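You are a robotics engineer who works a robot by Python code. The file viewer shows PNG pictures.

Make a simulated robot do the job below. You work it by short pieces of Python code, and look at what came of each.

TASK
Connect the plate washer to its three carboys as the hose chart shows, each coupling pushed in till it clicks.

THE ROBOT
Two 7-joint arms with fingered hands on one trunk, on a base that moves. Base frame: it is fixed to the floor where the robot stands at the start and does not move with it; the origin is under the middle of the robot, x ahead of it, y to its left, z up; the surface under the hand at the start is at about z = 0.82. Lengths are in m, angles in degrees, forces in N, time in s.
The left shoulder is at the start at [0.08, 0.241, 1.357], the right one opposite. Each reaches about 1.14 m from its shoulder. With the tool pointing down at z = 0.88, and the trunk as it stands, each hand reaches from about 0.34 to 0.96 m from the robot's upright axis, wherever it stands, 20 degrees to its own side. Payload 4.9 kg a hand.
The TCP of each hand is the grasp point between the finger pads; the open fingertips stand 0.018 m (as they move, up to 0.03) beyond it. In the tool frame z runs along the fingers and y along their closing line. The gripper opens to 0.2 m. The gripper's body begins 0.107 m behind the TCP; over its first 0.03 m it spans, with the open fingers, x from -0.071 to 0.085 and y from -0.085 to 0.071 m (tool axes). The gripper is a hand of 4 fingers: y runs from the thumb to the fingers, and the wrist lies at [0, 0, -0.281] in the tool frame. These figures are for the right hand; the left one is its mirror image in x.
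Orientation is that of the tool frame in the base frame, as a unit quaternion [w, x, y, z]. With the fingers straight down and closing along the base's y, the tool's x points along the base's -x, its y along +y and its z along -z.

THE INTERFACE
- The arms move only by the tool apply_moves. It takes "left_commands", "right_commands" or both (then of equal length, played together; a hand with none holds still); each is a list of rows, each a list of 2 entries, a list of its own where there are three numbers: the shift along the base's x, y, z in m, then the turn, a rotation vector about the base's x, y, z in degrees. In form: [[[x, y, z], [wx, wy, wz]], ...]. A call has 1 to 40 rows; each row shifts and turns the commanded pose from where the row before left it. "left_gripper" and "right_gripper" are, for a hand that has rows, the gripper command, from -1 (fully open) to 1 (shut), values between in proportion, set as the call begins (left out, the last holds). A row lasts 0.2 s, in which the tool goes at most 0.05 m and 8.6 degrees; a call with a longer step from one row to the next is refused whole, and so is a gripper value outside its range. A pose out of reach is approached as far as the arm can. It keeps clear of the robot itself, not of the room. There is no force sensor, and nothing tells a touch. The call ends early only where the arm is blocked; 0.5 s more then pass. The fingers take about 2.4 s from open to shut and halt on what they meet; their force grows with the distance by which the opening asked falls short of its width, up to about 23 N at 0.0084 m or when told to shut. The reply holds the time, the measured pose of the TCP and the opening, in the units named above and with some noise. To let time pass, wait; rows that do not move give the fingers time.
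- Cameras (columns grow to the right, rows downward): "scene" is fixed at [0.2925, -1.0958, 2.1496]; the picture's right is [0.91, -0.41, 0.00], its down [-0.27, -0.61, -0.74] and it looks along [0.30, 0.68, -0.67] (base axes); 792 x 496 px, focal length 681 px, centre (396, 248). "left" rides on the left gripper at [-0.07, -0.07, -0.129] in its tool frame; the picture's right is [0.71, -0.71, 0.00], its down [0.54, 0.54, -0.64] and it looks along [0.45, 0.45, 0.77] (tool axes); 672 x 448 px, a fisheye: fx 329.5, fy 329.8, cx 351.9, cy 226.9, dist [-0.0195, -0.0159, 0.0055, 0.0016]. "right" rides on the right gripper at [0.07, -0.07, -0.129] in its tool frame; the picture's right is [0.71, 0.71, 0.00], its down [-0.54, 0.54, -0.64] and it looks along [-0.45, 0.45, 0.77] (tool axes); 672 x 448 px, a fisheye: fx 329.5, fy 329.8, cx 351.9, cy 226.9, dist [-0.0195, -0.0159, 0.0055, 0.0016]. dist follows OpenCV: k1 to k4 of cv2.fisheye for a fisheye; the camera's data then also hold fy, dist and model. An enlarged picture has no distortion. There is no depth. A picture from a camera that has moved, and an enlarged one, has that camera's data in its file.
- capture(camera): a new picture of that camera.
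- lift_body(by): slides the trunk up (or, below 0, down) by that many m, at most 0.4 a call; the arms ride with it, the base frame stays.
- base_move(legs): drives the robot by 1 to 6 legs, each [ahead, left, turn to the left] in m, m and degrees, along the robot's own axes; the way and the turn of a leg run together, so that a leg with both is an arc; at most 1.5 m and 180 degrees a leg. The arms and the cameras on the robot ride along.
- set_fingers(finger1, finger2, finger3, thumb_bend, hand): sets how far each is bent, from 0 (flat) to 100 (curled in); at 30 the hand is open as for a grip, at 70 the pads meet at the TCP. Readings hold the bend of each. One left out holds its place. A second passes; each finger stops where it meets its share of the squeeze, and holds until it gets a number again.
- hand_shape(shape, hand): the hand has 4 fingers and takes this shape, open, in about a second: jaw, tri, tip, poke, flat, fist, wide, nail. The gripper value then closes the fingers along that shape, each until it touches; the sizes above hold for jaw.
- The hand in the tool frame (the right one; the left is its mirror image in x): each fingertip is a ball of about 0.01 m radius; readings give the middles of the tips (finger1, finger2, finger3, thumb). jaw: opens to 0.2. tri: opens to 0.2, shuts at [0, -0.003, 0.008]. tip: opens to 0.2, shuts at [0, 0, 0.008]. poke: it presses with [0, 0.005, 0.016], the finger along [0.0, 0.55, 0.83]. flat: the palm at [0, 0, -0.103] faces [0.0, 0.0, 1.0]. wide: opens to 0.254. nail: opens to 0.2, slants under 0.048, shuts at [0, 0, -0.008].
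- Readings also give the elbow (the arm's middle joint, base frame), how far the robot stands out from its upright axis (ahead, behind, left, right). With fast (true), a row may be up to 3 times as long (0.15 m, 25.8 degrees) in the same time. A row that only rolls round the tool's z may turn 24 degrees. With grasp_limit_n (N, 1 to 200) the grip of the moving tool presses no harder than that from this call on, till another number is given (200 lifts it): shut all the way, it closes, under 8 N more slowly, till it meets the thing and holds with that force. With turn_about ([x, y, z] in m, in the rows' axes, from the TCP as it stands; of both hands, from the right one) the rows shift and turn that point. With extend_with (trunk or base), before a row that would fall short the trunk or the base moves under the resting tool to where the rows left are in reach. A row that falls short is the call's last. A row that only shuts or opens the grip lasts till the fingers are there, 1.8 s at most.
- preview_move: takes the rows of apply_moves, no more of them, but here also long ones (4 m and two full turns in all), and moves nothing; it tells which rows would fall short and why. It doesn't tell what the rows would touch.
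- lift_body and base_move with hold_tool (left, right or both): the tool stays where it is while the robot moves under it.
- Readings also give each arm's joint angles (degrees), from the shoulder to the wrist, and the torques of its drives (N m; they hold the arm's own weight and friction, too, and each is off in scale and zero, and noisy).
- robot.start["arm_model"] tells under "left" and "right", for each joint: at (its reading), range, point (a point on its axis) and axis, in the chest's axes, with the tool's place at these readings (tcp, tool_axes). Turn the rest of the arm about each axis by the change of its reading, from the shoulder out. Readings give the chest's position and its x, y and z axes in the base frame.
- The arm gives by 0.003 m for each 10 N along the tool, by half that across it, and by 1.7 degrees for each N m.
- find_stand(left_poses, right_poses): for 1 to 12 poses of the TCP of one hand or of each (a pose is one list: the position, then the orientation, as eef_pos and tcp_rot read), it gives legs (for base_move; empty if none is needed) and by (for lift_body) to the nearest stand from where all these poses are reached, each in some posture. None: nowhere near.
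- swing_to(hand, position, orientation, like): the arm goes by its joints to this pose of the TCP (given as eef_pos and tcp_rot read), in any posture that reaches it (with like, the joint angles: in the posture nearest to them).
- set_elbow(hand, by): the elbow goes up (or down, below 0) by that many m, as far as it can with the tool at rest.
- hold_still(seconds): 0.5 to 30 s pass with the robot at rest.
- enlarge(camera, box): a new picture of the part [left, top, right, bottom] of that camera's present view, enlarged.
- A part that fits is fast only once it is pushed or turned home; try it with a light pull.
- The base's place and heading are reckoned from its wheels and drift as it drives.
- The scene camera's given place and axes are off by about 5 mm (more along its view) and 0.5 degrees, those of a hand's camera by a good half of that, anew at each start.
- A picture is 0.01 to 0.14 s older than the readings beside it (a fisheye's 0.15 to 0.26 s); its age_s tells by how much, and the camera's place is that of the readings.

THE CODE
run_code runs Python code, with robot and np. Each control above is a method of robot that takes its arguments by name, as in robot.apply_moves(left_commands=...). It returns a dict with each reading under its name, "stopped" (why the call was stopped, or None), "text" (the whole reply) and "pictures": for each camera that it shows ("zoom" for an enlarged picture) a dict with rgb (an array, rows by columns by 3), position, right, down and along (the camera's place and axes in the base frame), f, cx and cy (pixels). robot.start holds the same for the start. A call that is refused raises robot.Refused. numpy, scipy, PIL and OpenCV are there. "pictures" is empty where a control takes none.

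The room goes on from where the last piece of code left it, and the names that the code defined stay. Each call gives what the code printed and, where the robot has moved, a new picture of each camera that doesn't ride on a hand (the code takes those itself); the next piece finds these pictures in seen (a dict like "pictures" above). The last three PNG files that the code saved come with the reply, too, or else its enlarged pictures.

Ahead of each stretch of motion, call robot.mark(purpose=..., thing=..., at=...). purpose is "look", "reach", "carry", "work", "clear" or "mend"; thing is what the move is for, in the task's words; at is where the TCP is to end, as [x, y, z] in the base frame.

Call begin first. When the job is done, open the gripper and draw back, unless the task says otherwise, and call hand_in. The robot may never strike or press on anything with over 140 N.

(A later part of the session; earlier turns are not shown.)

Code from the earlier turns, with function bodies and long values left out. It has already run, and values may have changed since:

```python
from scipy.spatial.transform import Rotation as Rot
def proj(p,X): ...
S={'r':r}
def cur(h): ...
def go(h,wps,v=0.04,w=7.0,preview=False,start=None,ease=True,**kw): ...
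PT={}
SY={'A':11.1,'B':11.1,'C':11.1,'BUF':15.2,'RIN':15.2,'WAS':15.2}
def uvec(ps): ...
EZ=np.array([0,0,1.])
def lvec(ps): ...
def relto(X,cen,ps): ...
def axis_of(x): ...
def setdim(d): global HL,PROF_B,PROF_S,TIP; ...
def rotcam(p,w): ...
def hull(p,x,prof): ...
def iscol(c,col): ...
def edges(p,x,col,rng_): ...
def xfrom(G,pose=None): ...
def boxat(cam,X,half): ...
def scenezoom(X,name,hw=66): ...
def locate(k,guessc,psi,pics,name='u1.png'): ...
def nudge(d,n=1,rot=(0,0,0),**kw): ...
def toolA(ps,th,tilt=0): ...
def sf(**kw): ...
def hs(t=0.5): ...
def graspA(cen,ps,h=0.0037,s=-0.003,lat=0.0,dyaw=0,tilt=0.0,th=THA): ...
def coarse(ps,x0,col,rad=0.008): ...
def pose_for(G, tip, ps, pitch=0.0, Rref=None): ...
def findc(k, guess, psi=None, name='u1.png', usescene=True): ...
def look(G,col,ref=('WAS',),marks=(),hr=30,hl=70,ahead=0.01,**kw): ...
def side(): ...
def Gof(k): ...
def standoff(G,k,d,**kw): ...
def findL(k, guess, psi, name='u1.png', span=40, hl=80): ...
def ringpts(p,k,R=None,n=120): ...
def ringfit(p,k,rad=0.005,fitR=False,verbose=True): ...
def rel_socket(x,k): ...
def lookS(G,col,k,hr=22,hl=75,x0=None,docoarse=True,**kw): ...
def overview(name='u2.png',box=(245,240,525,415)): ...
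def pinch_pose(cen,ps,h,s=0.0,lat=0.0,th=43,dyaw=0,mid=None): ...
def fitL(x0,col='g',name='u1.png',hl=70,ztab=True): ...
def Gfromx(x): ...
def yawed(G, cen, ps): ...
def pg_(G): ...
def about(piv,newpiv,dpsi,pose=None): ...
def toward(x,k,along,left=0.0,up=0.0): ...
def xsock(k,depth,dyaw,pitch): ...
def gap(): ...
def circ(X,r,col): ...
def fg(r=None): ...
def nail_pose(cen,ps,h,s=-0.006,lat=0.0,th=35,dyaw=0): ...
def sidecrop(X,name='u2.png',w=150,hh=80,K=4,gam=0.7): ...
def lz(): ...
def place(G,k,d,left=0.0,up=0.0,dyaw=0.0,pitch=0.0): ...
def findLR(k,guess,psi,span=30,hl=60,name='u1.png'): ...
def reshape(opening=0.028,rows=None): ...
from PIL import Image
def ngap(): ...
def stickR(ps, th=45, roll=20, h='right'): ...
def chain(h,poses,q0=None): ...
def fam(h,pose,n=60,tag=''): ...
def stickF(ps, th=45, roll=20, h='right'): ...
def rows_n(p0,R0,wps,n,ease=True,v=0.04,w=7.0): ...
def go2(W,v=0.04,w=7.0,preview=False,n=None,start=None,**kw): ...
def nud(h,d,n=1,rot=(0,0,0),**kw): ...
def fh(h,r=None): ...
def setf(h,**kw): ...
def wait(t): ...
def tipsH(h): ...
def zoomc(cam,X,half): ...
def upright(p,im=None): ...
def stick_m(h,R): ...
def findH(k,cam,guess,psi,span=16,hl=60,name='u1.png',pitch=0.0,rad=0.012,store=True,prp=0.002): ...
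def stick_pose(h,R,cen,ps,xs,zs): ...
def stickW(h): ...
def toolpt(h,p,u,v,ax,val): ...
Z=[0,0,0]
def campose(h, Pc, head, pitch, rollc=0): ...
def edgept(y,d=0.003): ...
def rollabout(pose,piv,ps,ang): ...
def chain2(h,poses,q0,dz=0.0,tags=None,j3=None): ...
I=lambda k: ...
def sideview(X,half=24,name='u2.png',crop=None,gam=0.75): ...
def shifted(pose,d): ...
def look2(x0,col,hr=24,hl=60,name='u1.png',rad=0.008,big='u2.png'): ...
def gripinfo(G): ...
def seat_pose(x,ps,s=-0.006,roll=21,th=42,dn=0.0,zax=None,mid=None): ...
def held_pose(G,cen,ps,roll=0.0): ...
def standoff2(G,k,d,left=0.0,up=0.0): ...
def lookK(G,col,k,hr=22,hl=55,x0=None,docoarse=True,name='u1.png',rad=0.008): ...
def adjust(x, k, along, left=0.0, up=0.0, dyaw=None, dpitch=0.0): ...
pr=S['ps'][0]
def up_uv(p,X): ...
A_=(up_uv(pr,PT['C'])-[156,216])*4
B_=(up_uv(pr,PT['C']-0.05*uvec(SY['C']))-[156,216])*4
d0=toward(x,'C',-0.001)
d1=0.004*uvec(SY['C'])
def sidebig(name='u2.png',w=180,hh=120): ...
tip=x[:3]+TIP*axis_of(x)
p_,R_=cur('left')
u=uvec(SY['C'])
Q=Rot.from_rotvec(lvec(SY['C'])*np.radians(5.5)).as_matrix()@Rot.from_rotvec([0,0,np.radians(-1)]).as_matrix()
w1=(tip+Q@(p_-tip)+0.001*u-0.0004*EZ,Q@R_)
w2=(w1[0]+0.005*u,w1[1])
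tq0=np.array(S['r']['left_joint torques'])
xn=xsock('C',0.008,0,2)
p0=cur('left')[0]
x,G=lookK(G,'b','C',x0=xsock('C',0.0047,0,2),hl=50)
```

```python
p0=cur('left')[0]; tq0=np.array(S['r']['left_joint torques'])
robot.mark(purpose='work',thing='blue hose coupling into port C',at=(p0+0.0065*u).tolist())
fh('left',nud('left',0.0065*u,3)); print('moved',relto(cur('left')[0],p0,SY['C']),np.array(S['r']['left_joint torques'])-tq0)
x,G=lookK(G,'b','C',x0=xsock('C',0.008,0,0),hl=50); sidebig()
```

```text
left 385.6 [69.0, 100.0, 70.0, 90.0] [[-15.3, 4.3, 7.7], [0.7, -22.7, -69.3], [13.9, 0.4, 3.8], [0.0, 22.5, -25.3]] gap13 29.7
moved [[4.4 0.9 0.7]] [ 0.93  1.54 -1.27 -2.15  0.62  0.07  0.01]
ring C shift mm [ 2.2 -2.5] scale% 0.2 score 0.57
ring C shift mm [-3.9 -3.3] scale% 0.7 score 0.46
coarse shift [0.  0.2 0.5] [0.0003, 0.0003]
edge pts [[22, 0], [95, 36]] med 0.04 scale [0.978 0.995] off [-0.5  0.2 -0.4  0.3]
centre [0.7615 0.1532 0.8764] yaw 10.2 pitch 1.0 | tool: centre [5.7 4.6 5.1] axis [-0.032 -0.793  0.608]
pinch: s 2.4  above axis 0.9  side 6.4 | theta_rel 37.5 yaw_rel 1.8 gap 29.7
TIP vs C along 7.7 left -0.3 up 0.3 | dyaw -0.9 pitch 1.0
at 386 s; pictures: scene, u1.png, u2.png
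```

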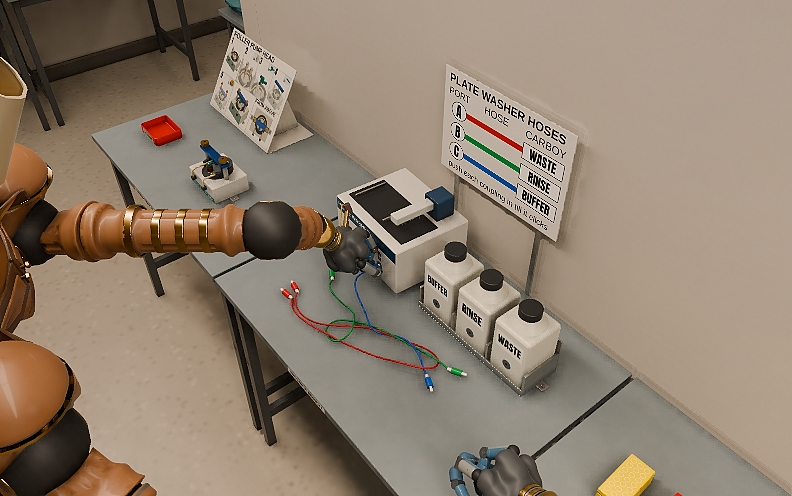

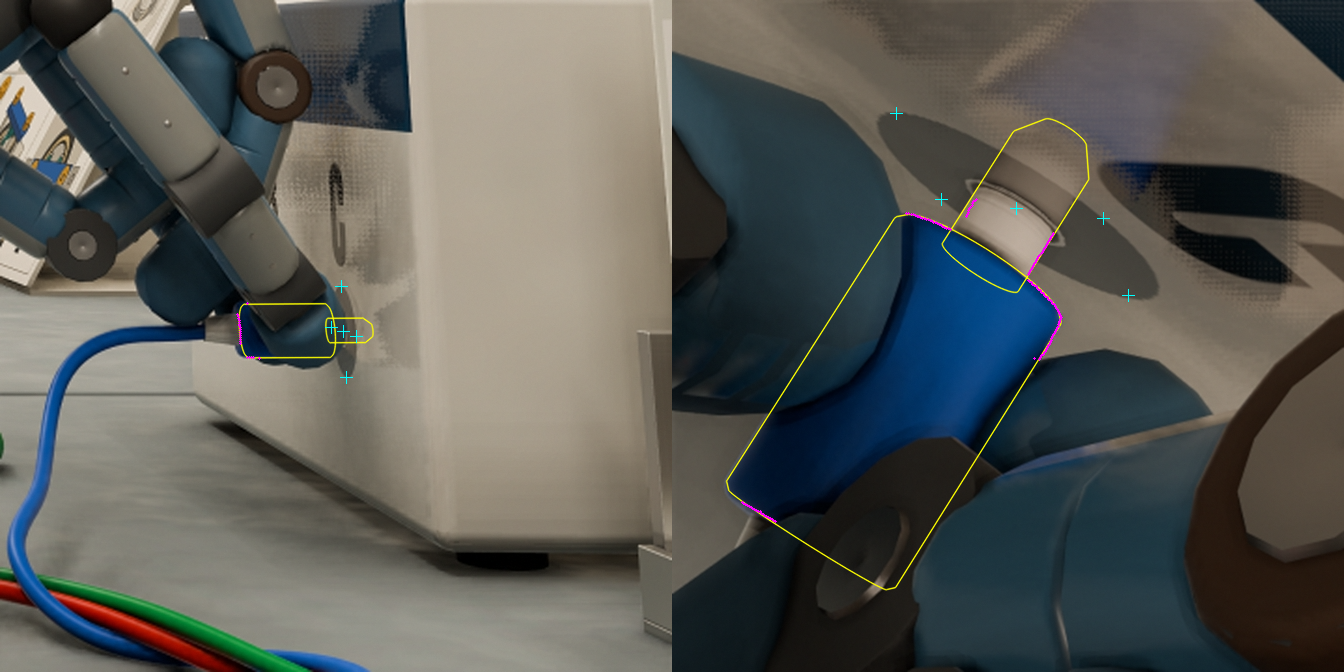

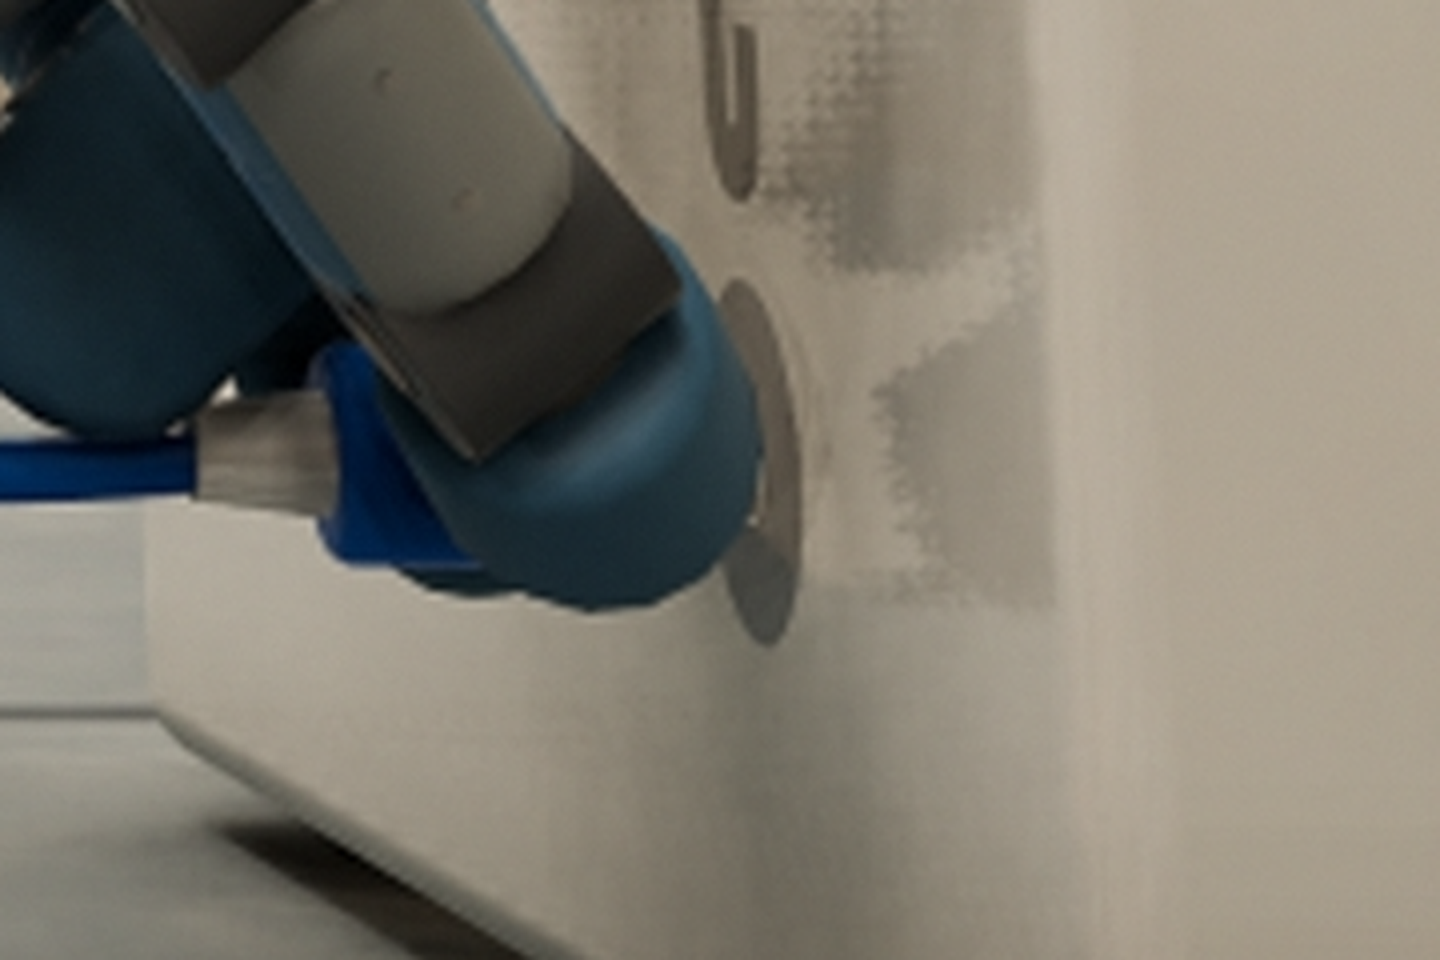

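```python
p0=cur('left')[0]; tq0=np.array(S['r']['left_joint torques'])
fh('left',nud('left',0.004*u,2)); print('moved',relto(cur('left')[0],p0,SY['C']),np.array(S['r']['left_joint torques'])-tq0)
x,G=lookK(G,'b','C',x0=xsock('C',0.010,0,0),hl=50); sidebig()
```

```text
left 386.9 [69.0, 100.0, 70.0, 91.0] [[-13.7, 5.4, 6.8], [0.5, -21.6, -67.9], [13.5, 1.6, 3.6], [-0.1, 23.0, -25.5]] gap13 27.6
moved [[ 1.5 -0.5  0.9]] [ 0.3   1.19 -0.5  -1.29  0.47 -0.03 -0.02]
ring C shift mm [ 2.3 -2.6] scale% 0.0 score 0.53
ring C shift mm [-2.4 -4.7] scale% 0.5 score 0.29
coarse shift [-1.3 -0.7 -0.4] [0.0005, 0.0005]
edge pts [[24, 8], [93, 23]] med 0.02 scale [0.974 1.008] off [-0.4  0.1 -0.3  0.3]
centre [0.7621 0.1533 0.876 ] yaw 10.8 pitch 2.9 | tool: centre [5.3 6.1 5.6] axis [-0.045 -0.813  0.581]
pinch: s 2.2  above axis 1.8  side 5.3 | theta_rel 35.6 yaw_rel 2.6 gap 27.6
TIP vs C along 8.3 left -0.1 up 0.7 | dyaw -0.3 pitch 2.9
at 387 s; pictures: scene, u1.png, u2.png
```

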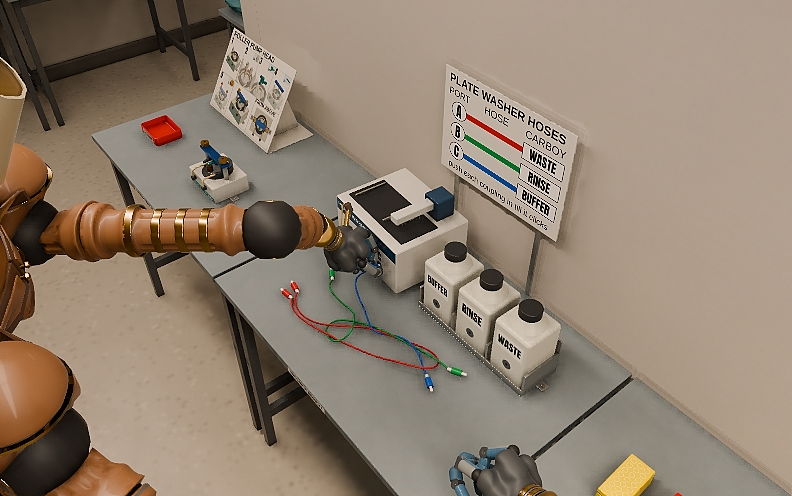

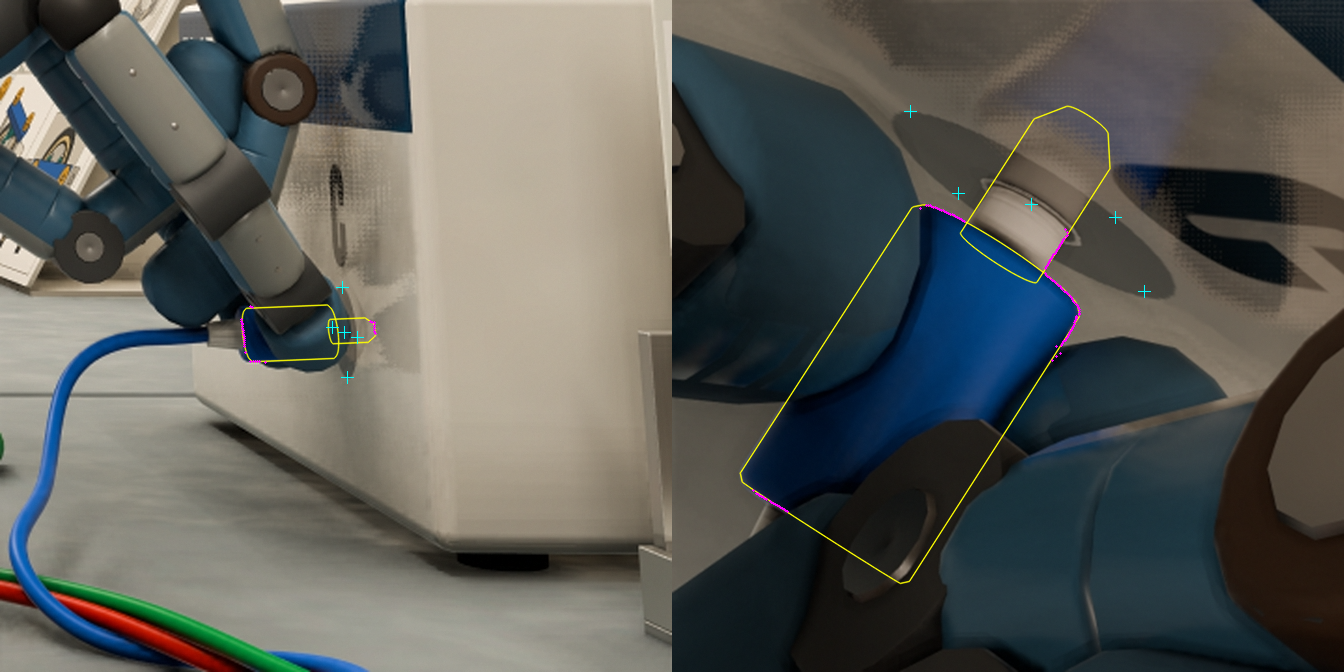

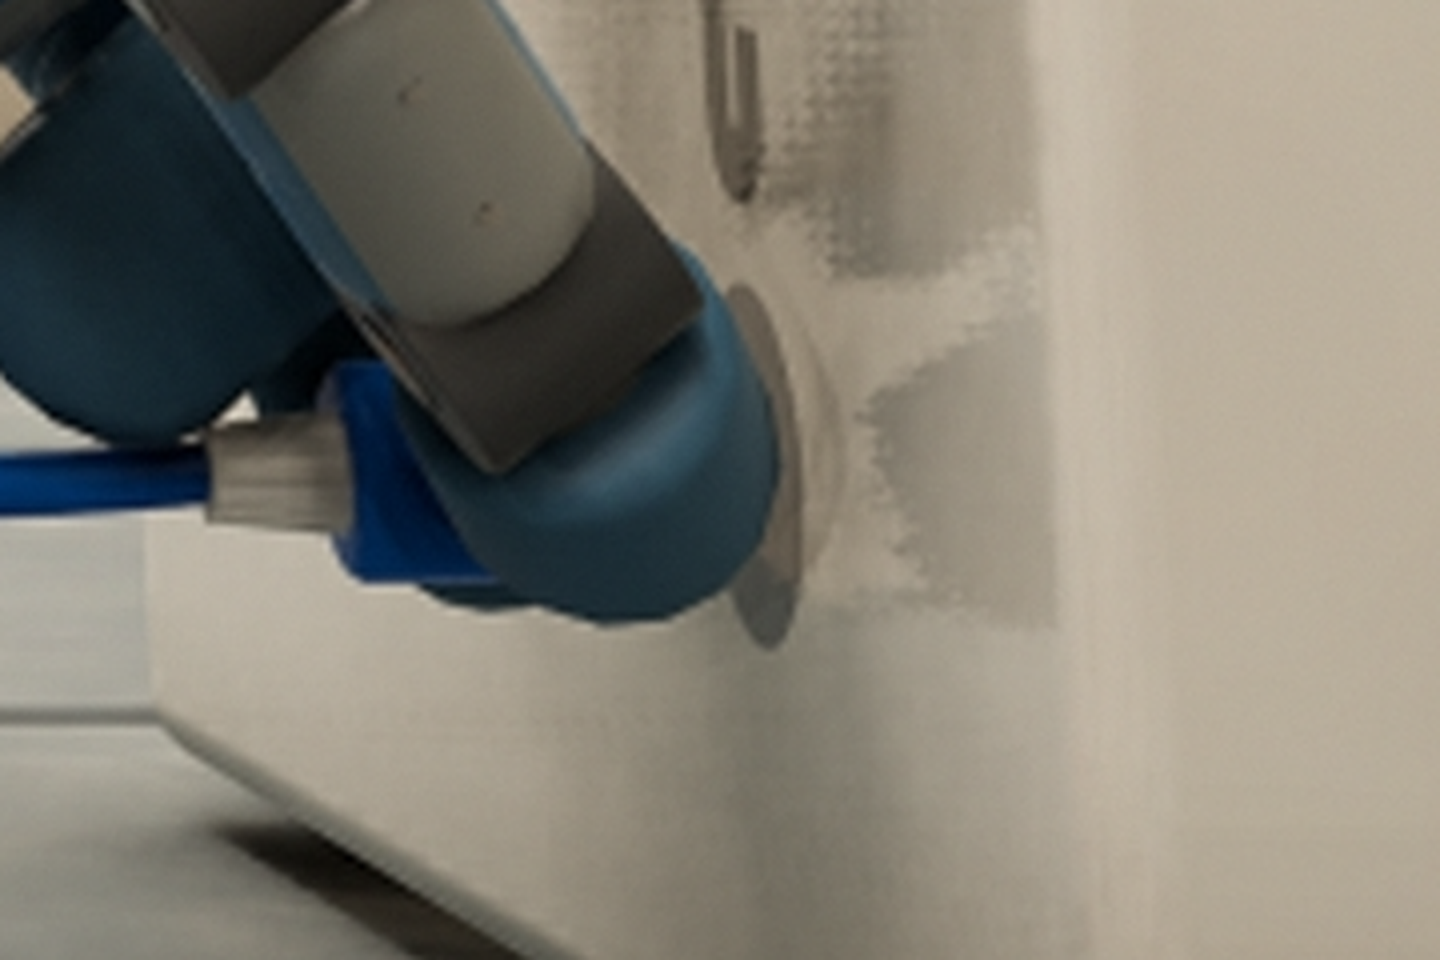

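```python
p0=cur('left')[0]; tq0=np.array(S['r']['left_joint torques'])
fh('left',nud('left',0.004*u+0.0012*EZ,2)); print('moved',relto(cur('left')[0],p0,SY['C']),np.array(S['r']['left_joint torques'])-tq0)
x,G=lookK(G,'b','C',x0=xsock('C',0.010,0,0),hl=50); sidebig()
```

```text
left 387.8 [69.0, 100.0, 70.0, 91.0] [[-14.0, 6.2, 6.1], [0.5, -21.6, -67.9], [13.7, 3.5, 4.0], [-0.1, 23.0, -25.5]] gap13 27.9
moved [[ 3.  -0.2 -0.6]] [-0.16  1.28 -1.13 -2.08  0.51 -0.02 -0.01]
ring C shift mm [ 2.3 -2.5] scale% 1.4 score 0.45
ring C shift mm [-3.7 -3.5] scale% 3.6 score 0.32
coarse shift [-0.2 -0.2  0.2] [0.0005, 0.0005]
edge pts [[27, 0], [85, 14]] med 0.05 scale [0.982 1.008] off [-0.5  0.2 -0.4  0.3]
centre [0.7635 0.1533 0.8761] yaw 9.6 pitch -0.3 | tool: centre [5.5 7.  4. ] axis [-0.022 -0.781  0.624]
pinch: s 2.5  above axis 0.5  side 5.6 | theta_rel 38.7 yaw_rel 1.3 gap 27.9
TIP vs C along 9.7 left -1.0 up -0.6 | dyaw -1.5 pitch -0.3
at 388 s; pictures: scene, u1.png, u2.png
```

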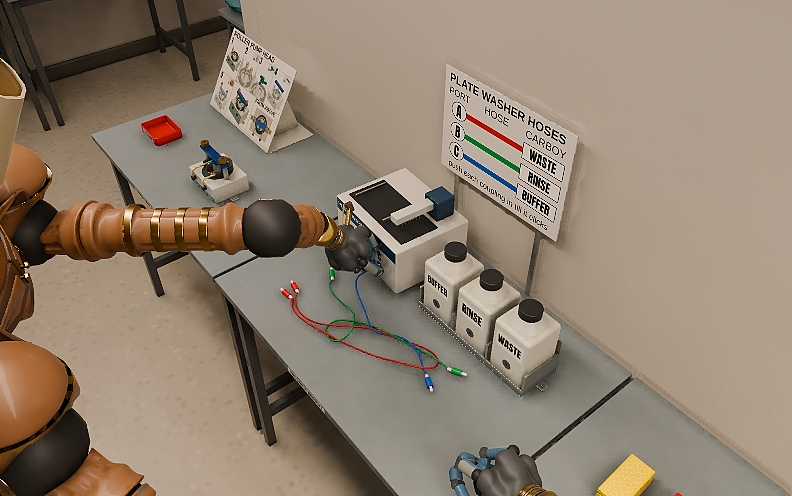

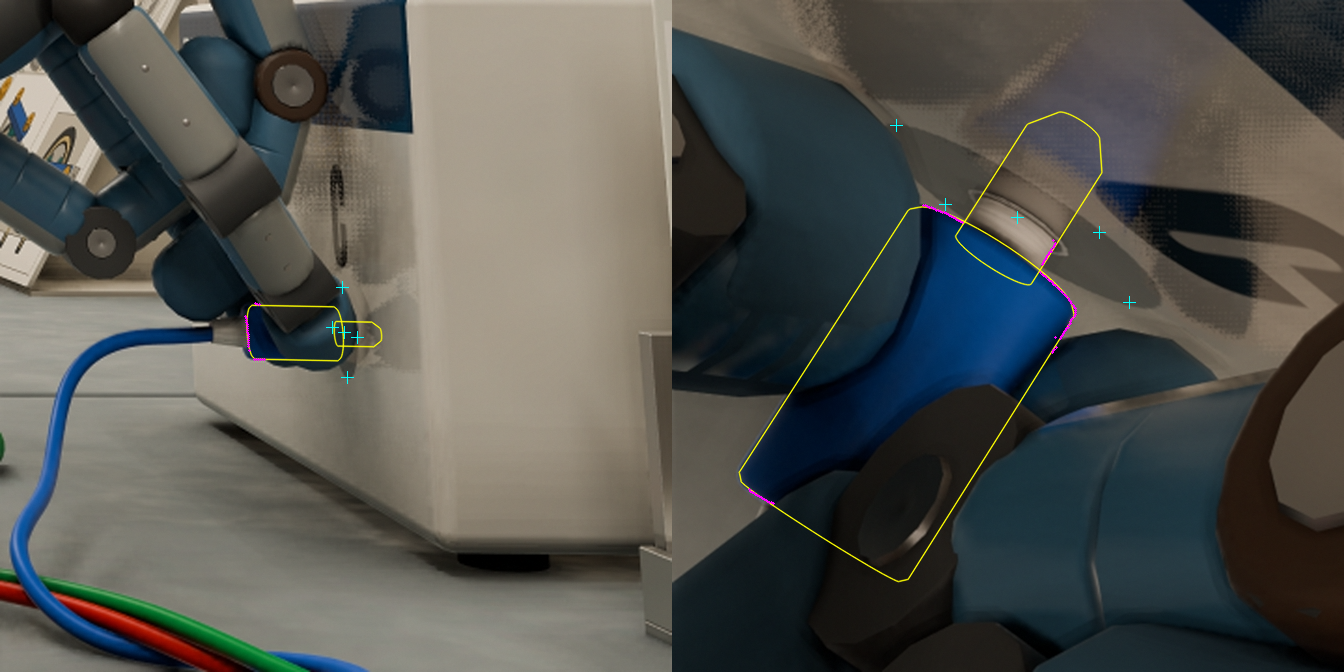

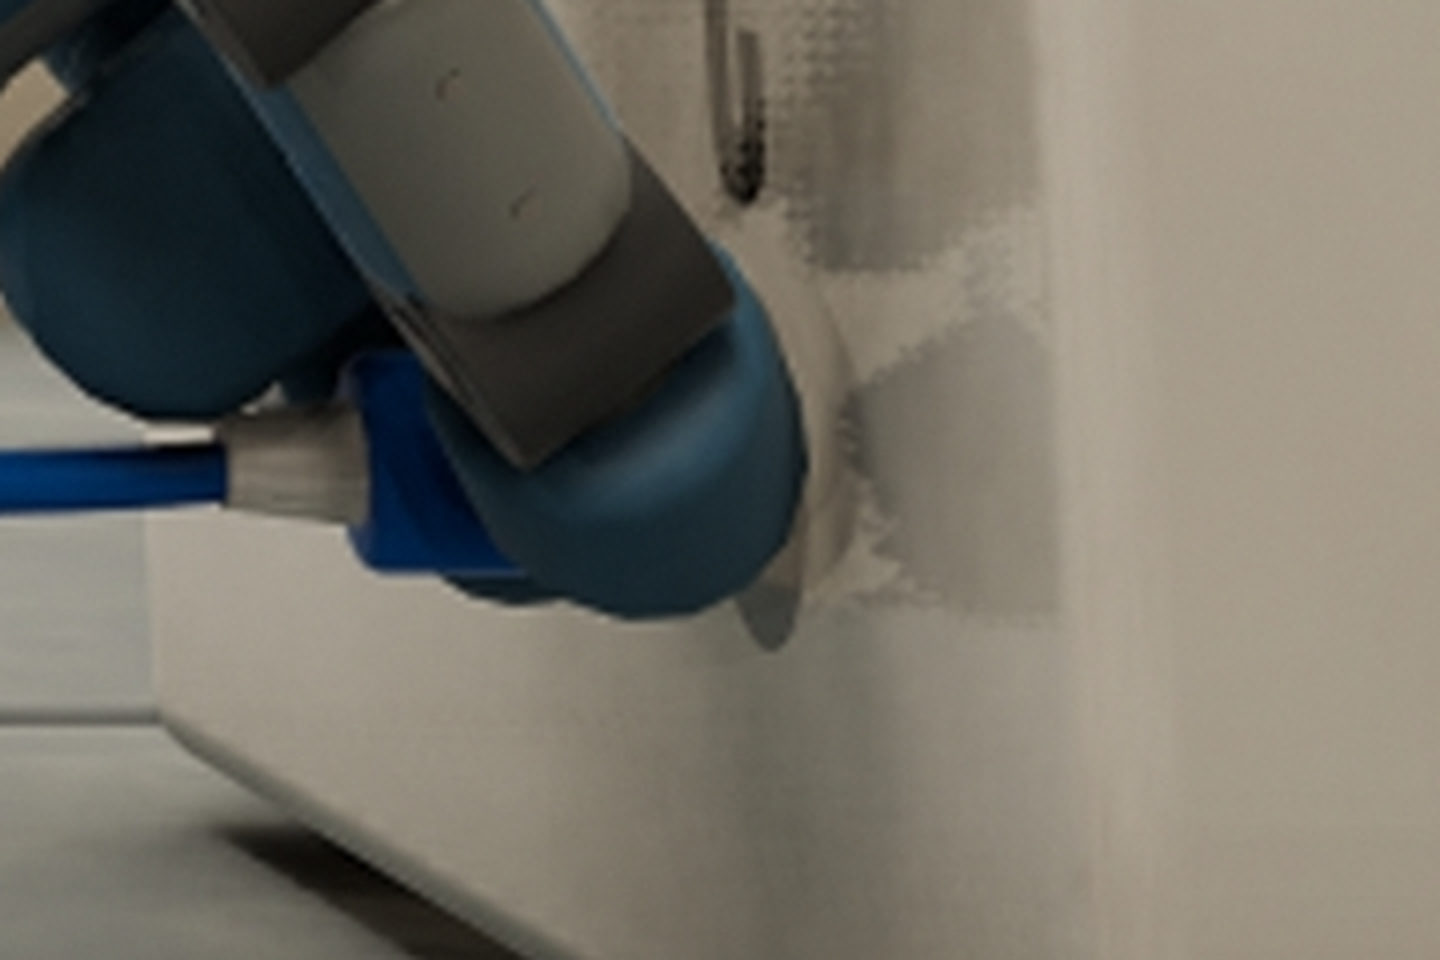

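```python
p0=cur('left')[0]; tq0=np.array(S['r']['left_joint torques'])
fh('left',nud('left',-0.008*u-0.001*EZ,3)); print('moved',relto(cur('left')[0],p0,SY['C']),np.array(S['r']['left_joint torques'])-tq0)
x,G=lookK(G,'b','C',x0=xsock('C',0.008,0,0),hl=50); sidebig()
```

```text
left 388.6 [69.0, 100.0, 70.0, 91.0] [[-15.3, 3.1, 7.0], [0.5, -21.6, -67.9], [14.4, 1.3, 3.7], [-0.1, 23.0, -25.5]] gap13 29.9
moved [[-2.   0.9  0.4]] [-0.93 -3.58  2.19  5.21 -1.31 -0.16 -0.03]
ring C shift mm [ 2.  -2.8] scale% -0.5 score 0.49
ring C shift mm [-5.3 -1.4] scale% 1.0 score 0.32
coarse shift [2.  0.4 0.5] [0.0003, 0.0003]
edge pts [[29, 1], [81, 13]] med 0.06 scale [0.983 0.996] off [-0.4  0.2 -0.4  0.3]
centre [0.7635 0.1531 0.8761] yaw 9.3 pitch -1.1 | tool: centre [6.5 5.7 5.6] axis [-0.017 -0.77   0.638]
pinch: s 2.7  above axis 2.4  side 6.9 | theta_rel 39.6 yaw_rel 1.0 gap 29.9
TIP vs C along 9.7 left -1.2 up -1.0 | dyaw -1.8 pitch -1.1
at 389 s; pictures: scene, u1.png, u2.png
```

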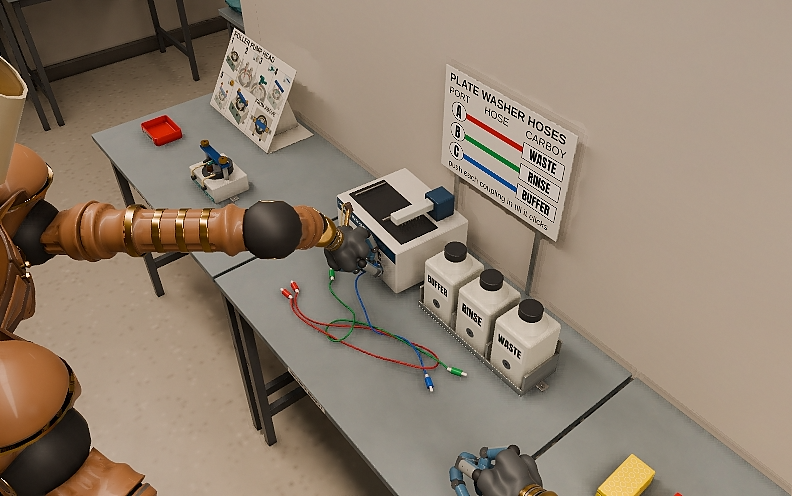

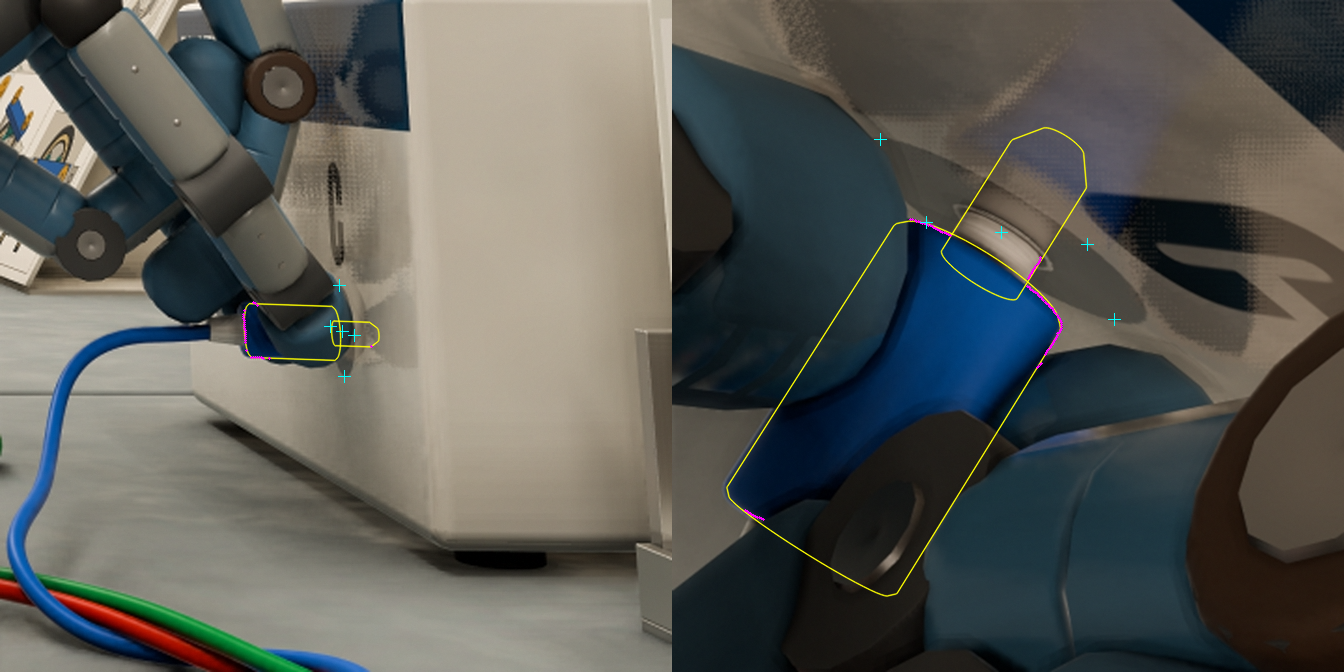

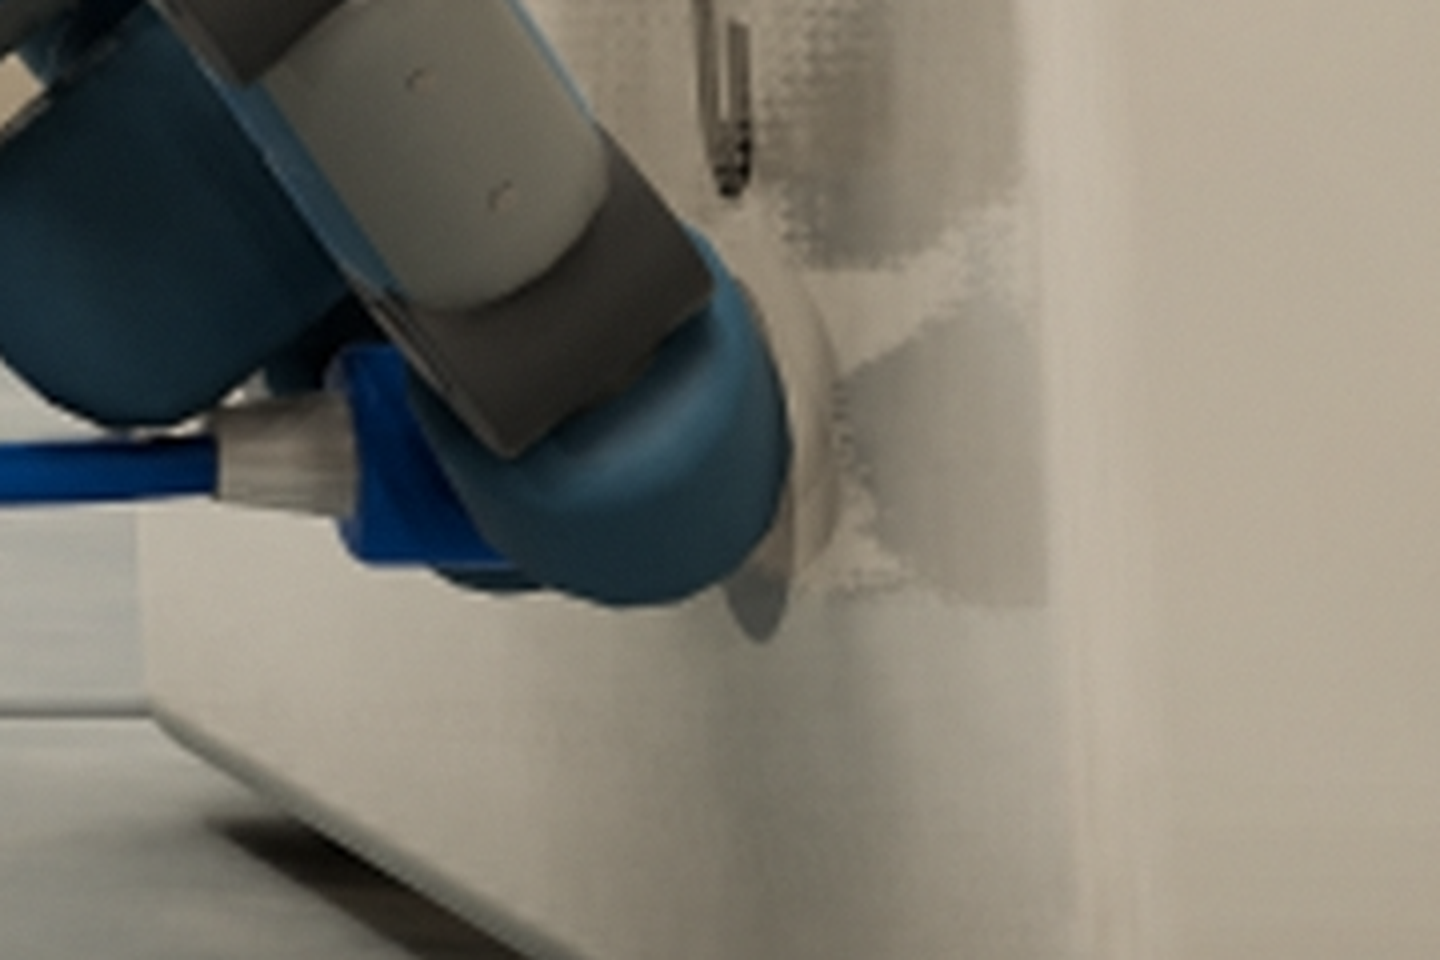

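```python
robot.mark(purpose='reach',thing='blue hose coupling (grip farther back)',at=(cur('left')[0]-0.011*u).tolist())
setf('left',finger1=66.5,finger3=66.5)
p0=cur('left')[0]
fh('left',nud('left',-0.012*u-0.001*EZ,3)); print('moved',relto(cur('left')[0],p0,SY['C']))
x,G=lookK(G,'b','C',x0=xsock('C',0.0097,0,0),hl=50); sidebig()
```

```text
left 389.9 [66.0, 100.0, 67.0, 90.0] [[-19.3, 0.8, 7.6], [-0.8, -23.5, -68.6], [19.2, 0.7, 6.8], [-0.4, 23.5, -25.0]] gap13 38.5
left 391.0 [66.0, 100.0, 66.0, 89.0] [[-19.9, -0.4, 8.0], [-0.8, -23.5, -68.6], [19.8, 0.1, 7.9], [-0.4, 23.5, -25.0]] gap13 39.7
moved [[-13.1  -1.1  -1.2]]
ring C shift mm [ 2.2 -2.7] scale% 0.2 score 0.7
ring C shift mm [-3.  -1.7] scale% 0.8 score 0.6
coarse shift [1.  0.5 0.3] [0.0006, 0.0006]
edge pts [[20, 2], [362, 12]] med 0.04 scale [0.998 0.999] off [ 0.1 -0.1  0.1 -0.1]
centre [0.7627 0.1537 0.8765] yaw 10.9 pitch 1.6 | tool: centre [ 3.7 -5.8 11.5] axis [-0.045 -0.797  0.602]
pinch: s -6.5  above axis -0.6  side 4.0 | theta_rel 37.1 yaw_rel 2.6 gap 39.7
TIP vs C along 9.0 left 0.2 up 0.6 | dyaw -0.2 pitch 1.6
at 391 s; pictures: scene, u1.png, u2.png
```

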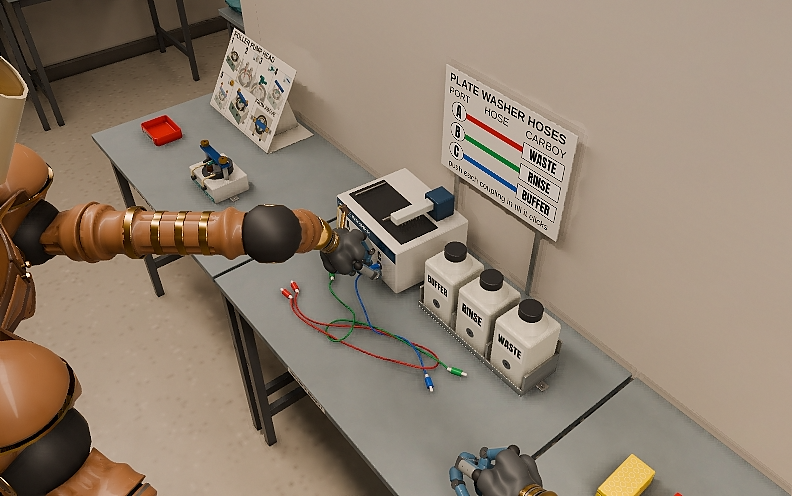

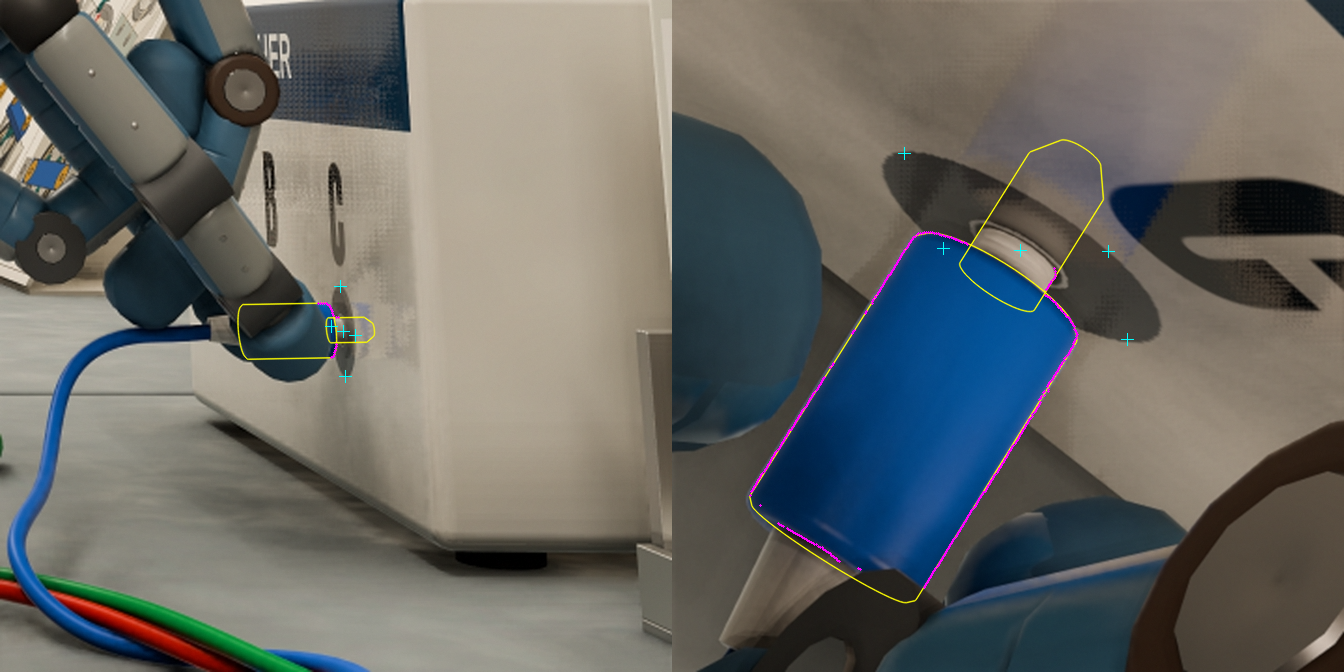

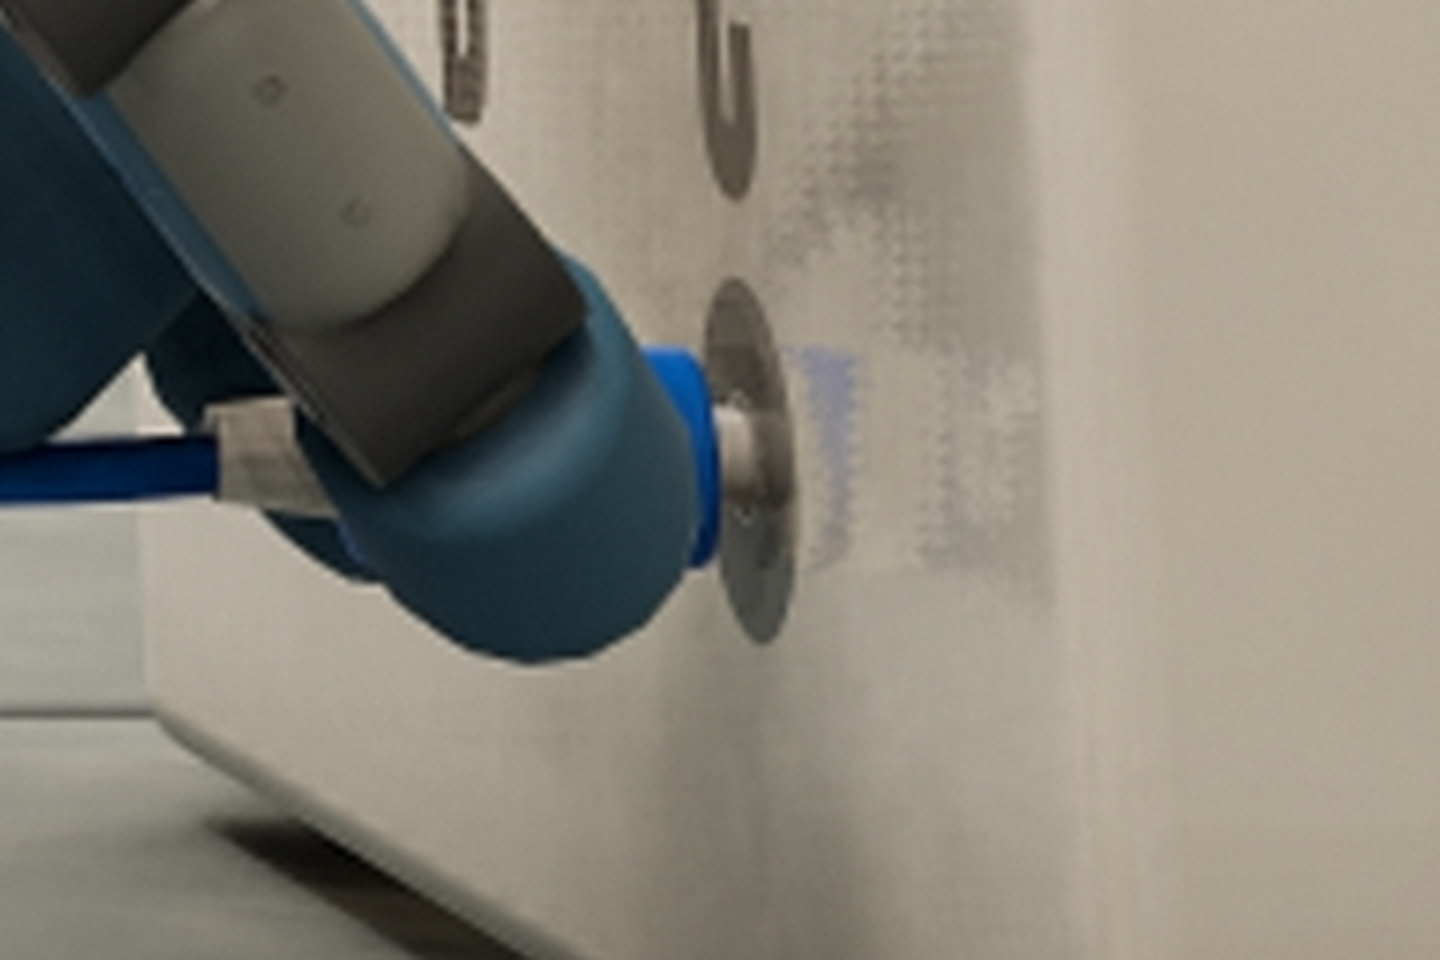

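```python
fh('left',nud('left',-0.001*EZ,1))
setf('left',finger1=90,finger3=90)
p0=cur('left')[0]; tq0=np.array(S['r']['left_joint torques'])
robot.mark(purpose='work',thing='blue hose coupling into port C',at=(p0+0.010*u).tolist())
fh('left',nud('left',0.015*u+0.002*EZ,5)); print('moved',relto(cur('left')[0],p0,SY['C']),np.array(S['r']['left_joint torques'])-tq0)
x,G=lookK(G,'b','C',x0=xsock('C',0.012,0,0),hl=50); sidebig()
```

```text
left 391.8 [66.0, 100.0, 66.0, 90.0] [[-19.9, -0.4, 8.0], [-0.8, -23.5, -68.6], [19.8, 0.1, 7.9], [-0.4, 23.5, -25.0]] gap13 39.7
left 393.1 [69.0, 100.0, 68.0, 91.0] [[-14.8, 0.1, 6.7], [-0.8, -23.5, -68.6], [15.8, -0.1, 6.9], [0.5, 23.2, -26.1]] gap13 30.6
left 394.7 [70.0, 100.0, 69.0, 91.0] [[-13.6, 4.6, 4.9], [-0.8, -23.5, -68.6], [16.3, 4.5, 5.7], [0.5, 23.2, -26.1]] gap13 29.9
moved [[10.4  1.3  1.9]] [ 0.03  3.66 -2.63 -5.38  1.54  0.08  0.02]
ring C shift mm [ 2.5 -2.2] scale% 0.1 score 0.61
ring C shift mm [-3. -2.] scale% 1.0 score 0.41
coarse shift [-1.4 -0.2 -0.6] [0.0002, 0.0002]
edge pts [[11, 12], [135, 10]] med 0.06 scale [0.981 0.996] off [-0.4  0.2 -0.3  0.3]
centre [0.764  0.1536 0.8751] yaw 7.1 pitch -1.4 | tool: centre [6.  4.3 7.4] axis [ 0.021 -0.769  0.639]
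pinch: s -1.6  above axis 1.4  side 4.6 | theta_rel 39.7 yaw_rel -1.2 gap 29.9
TIP vs C along 10.1 left -1.8 up -2.1 | dyaw -4.0 pitch -1.4
at 395 s; pictures: scene, u1.png, u2.png
```

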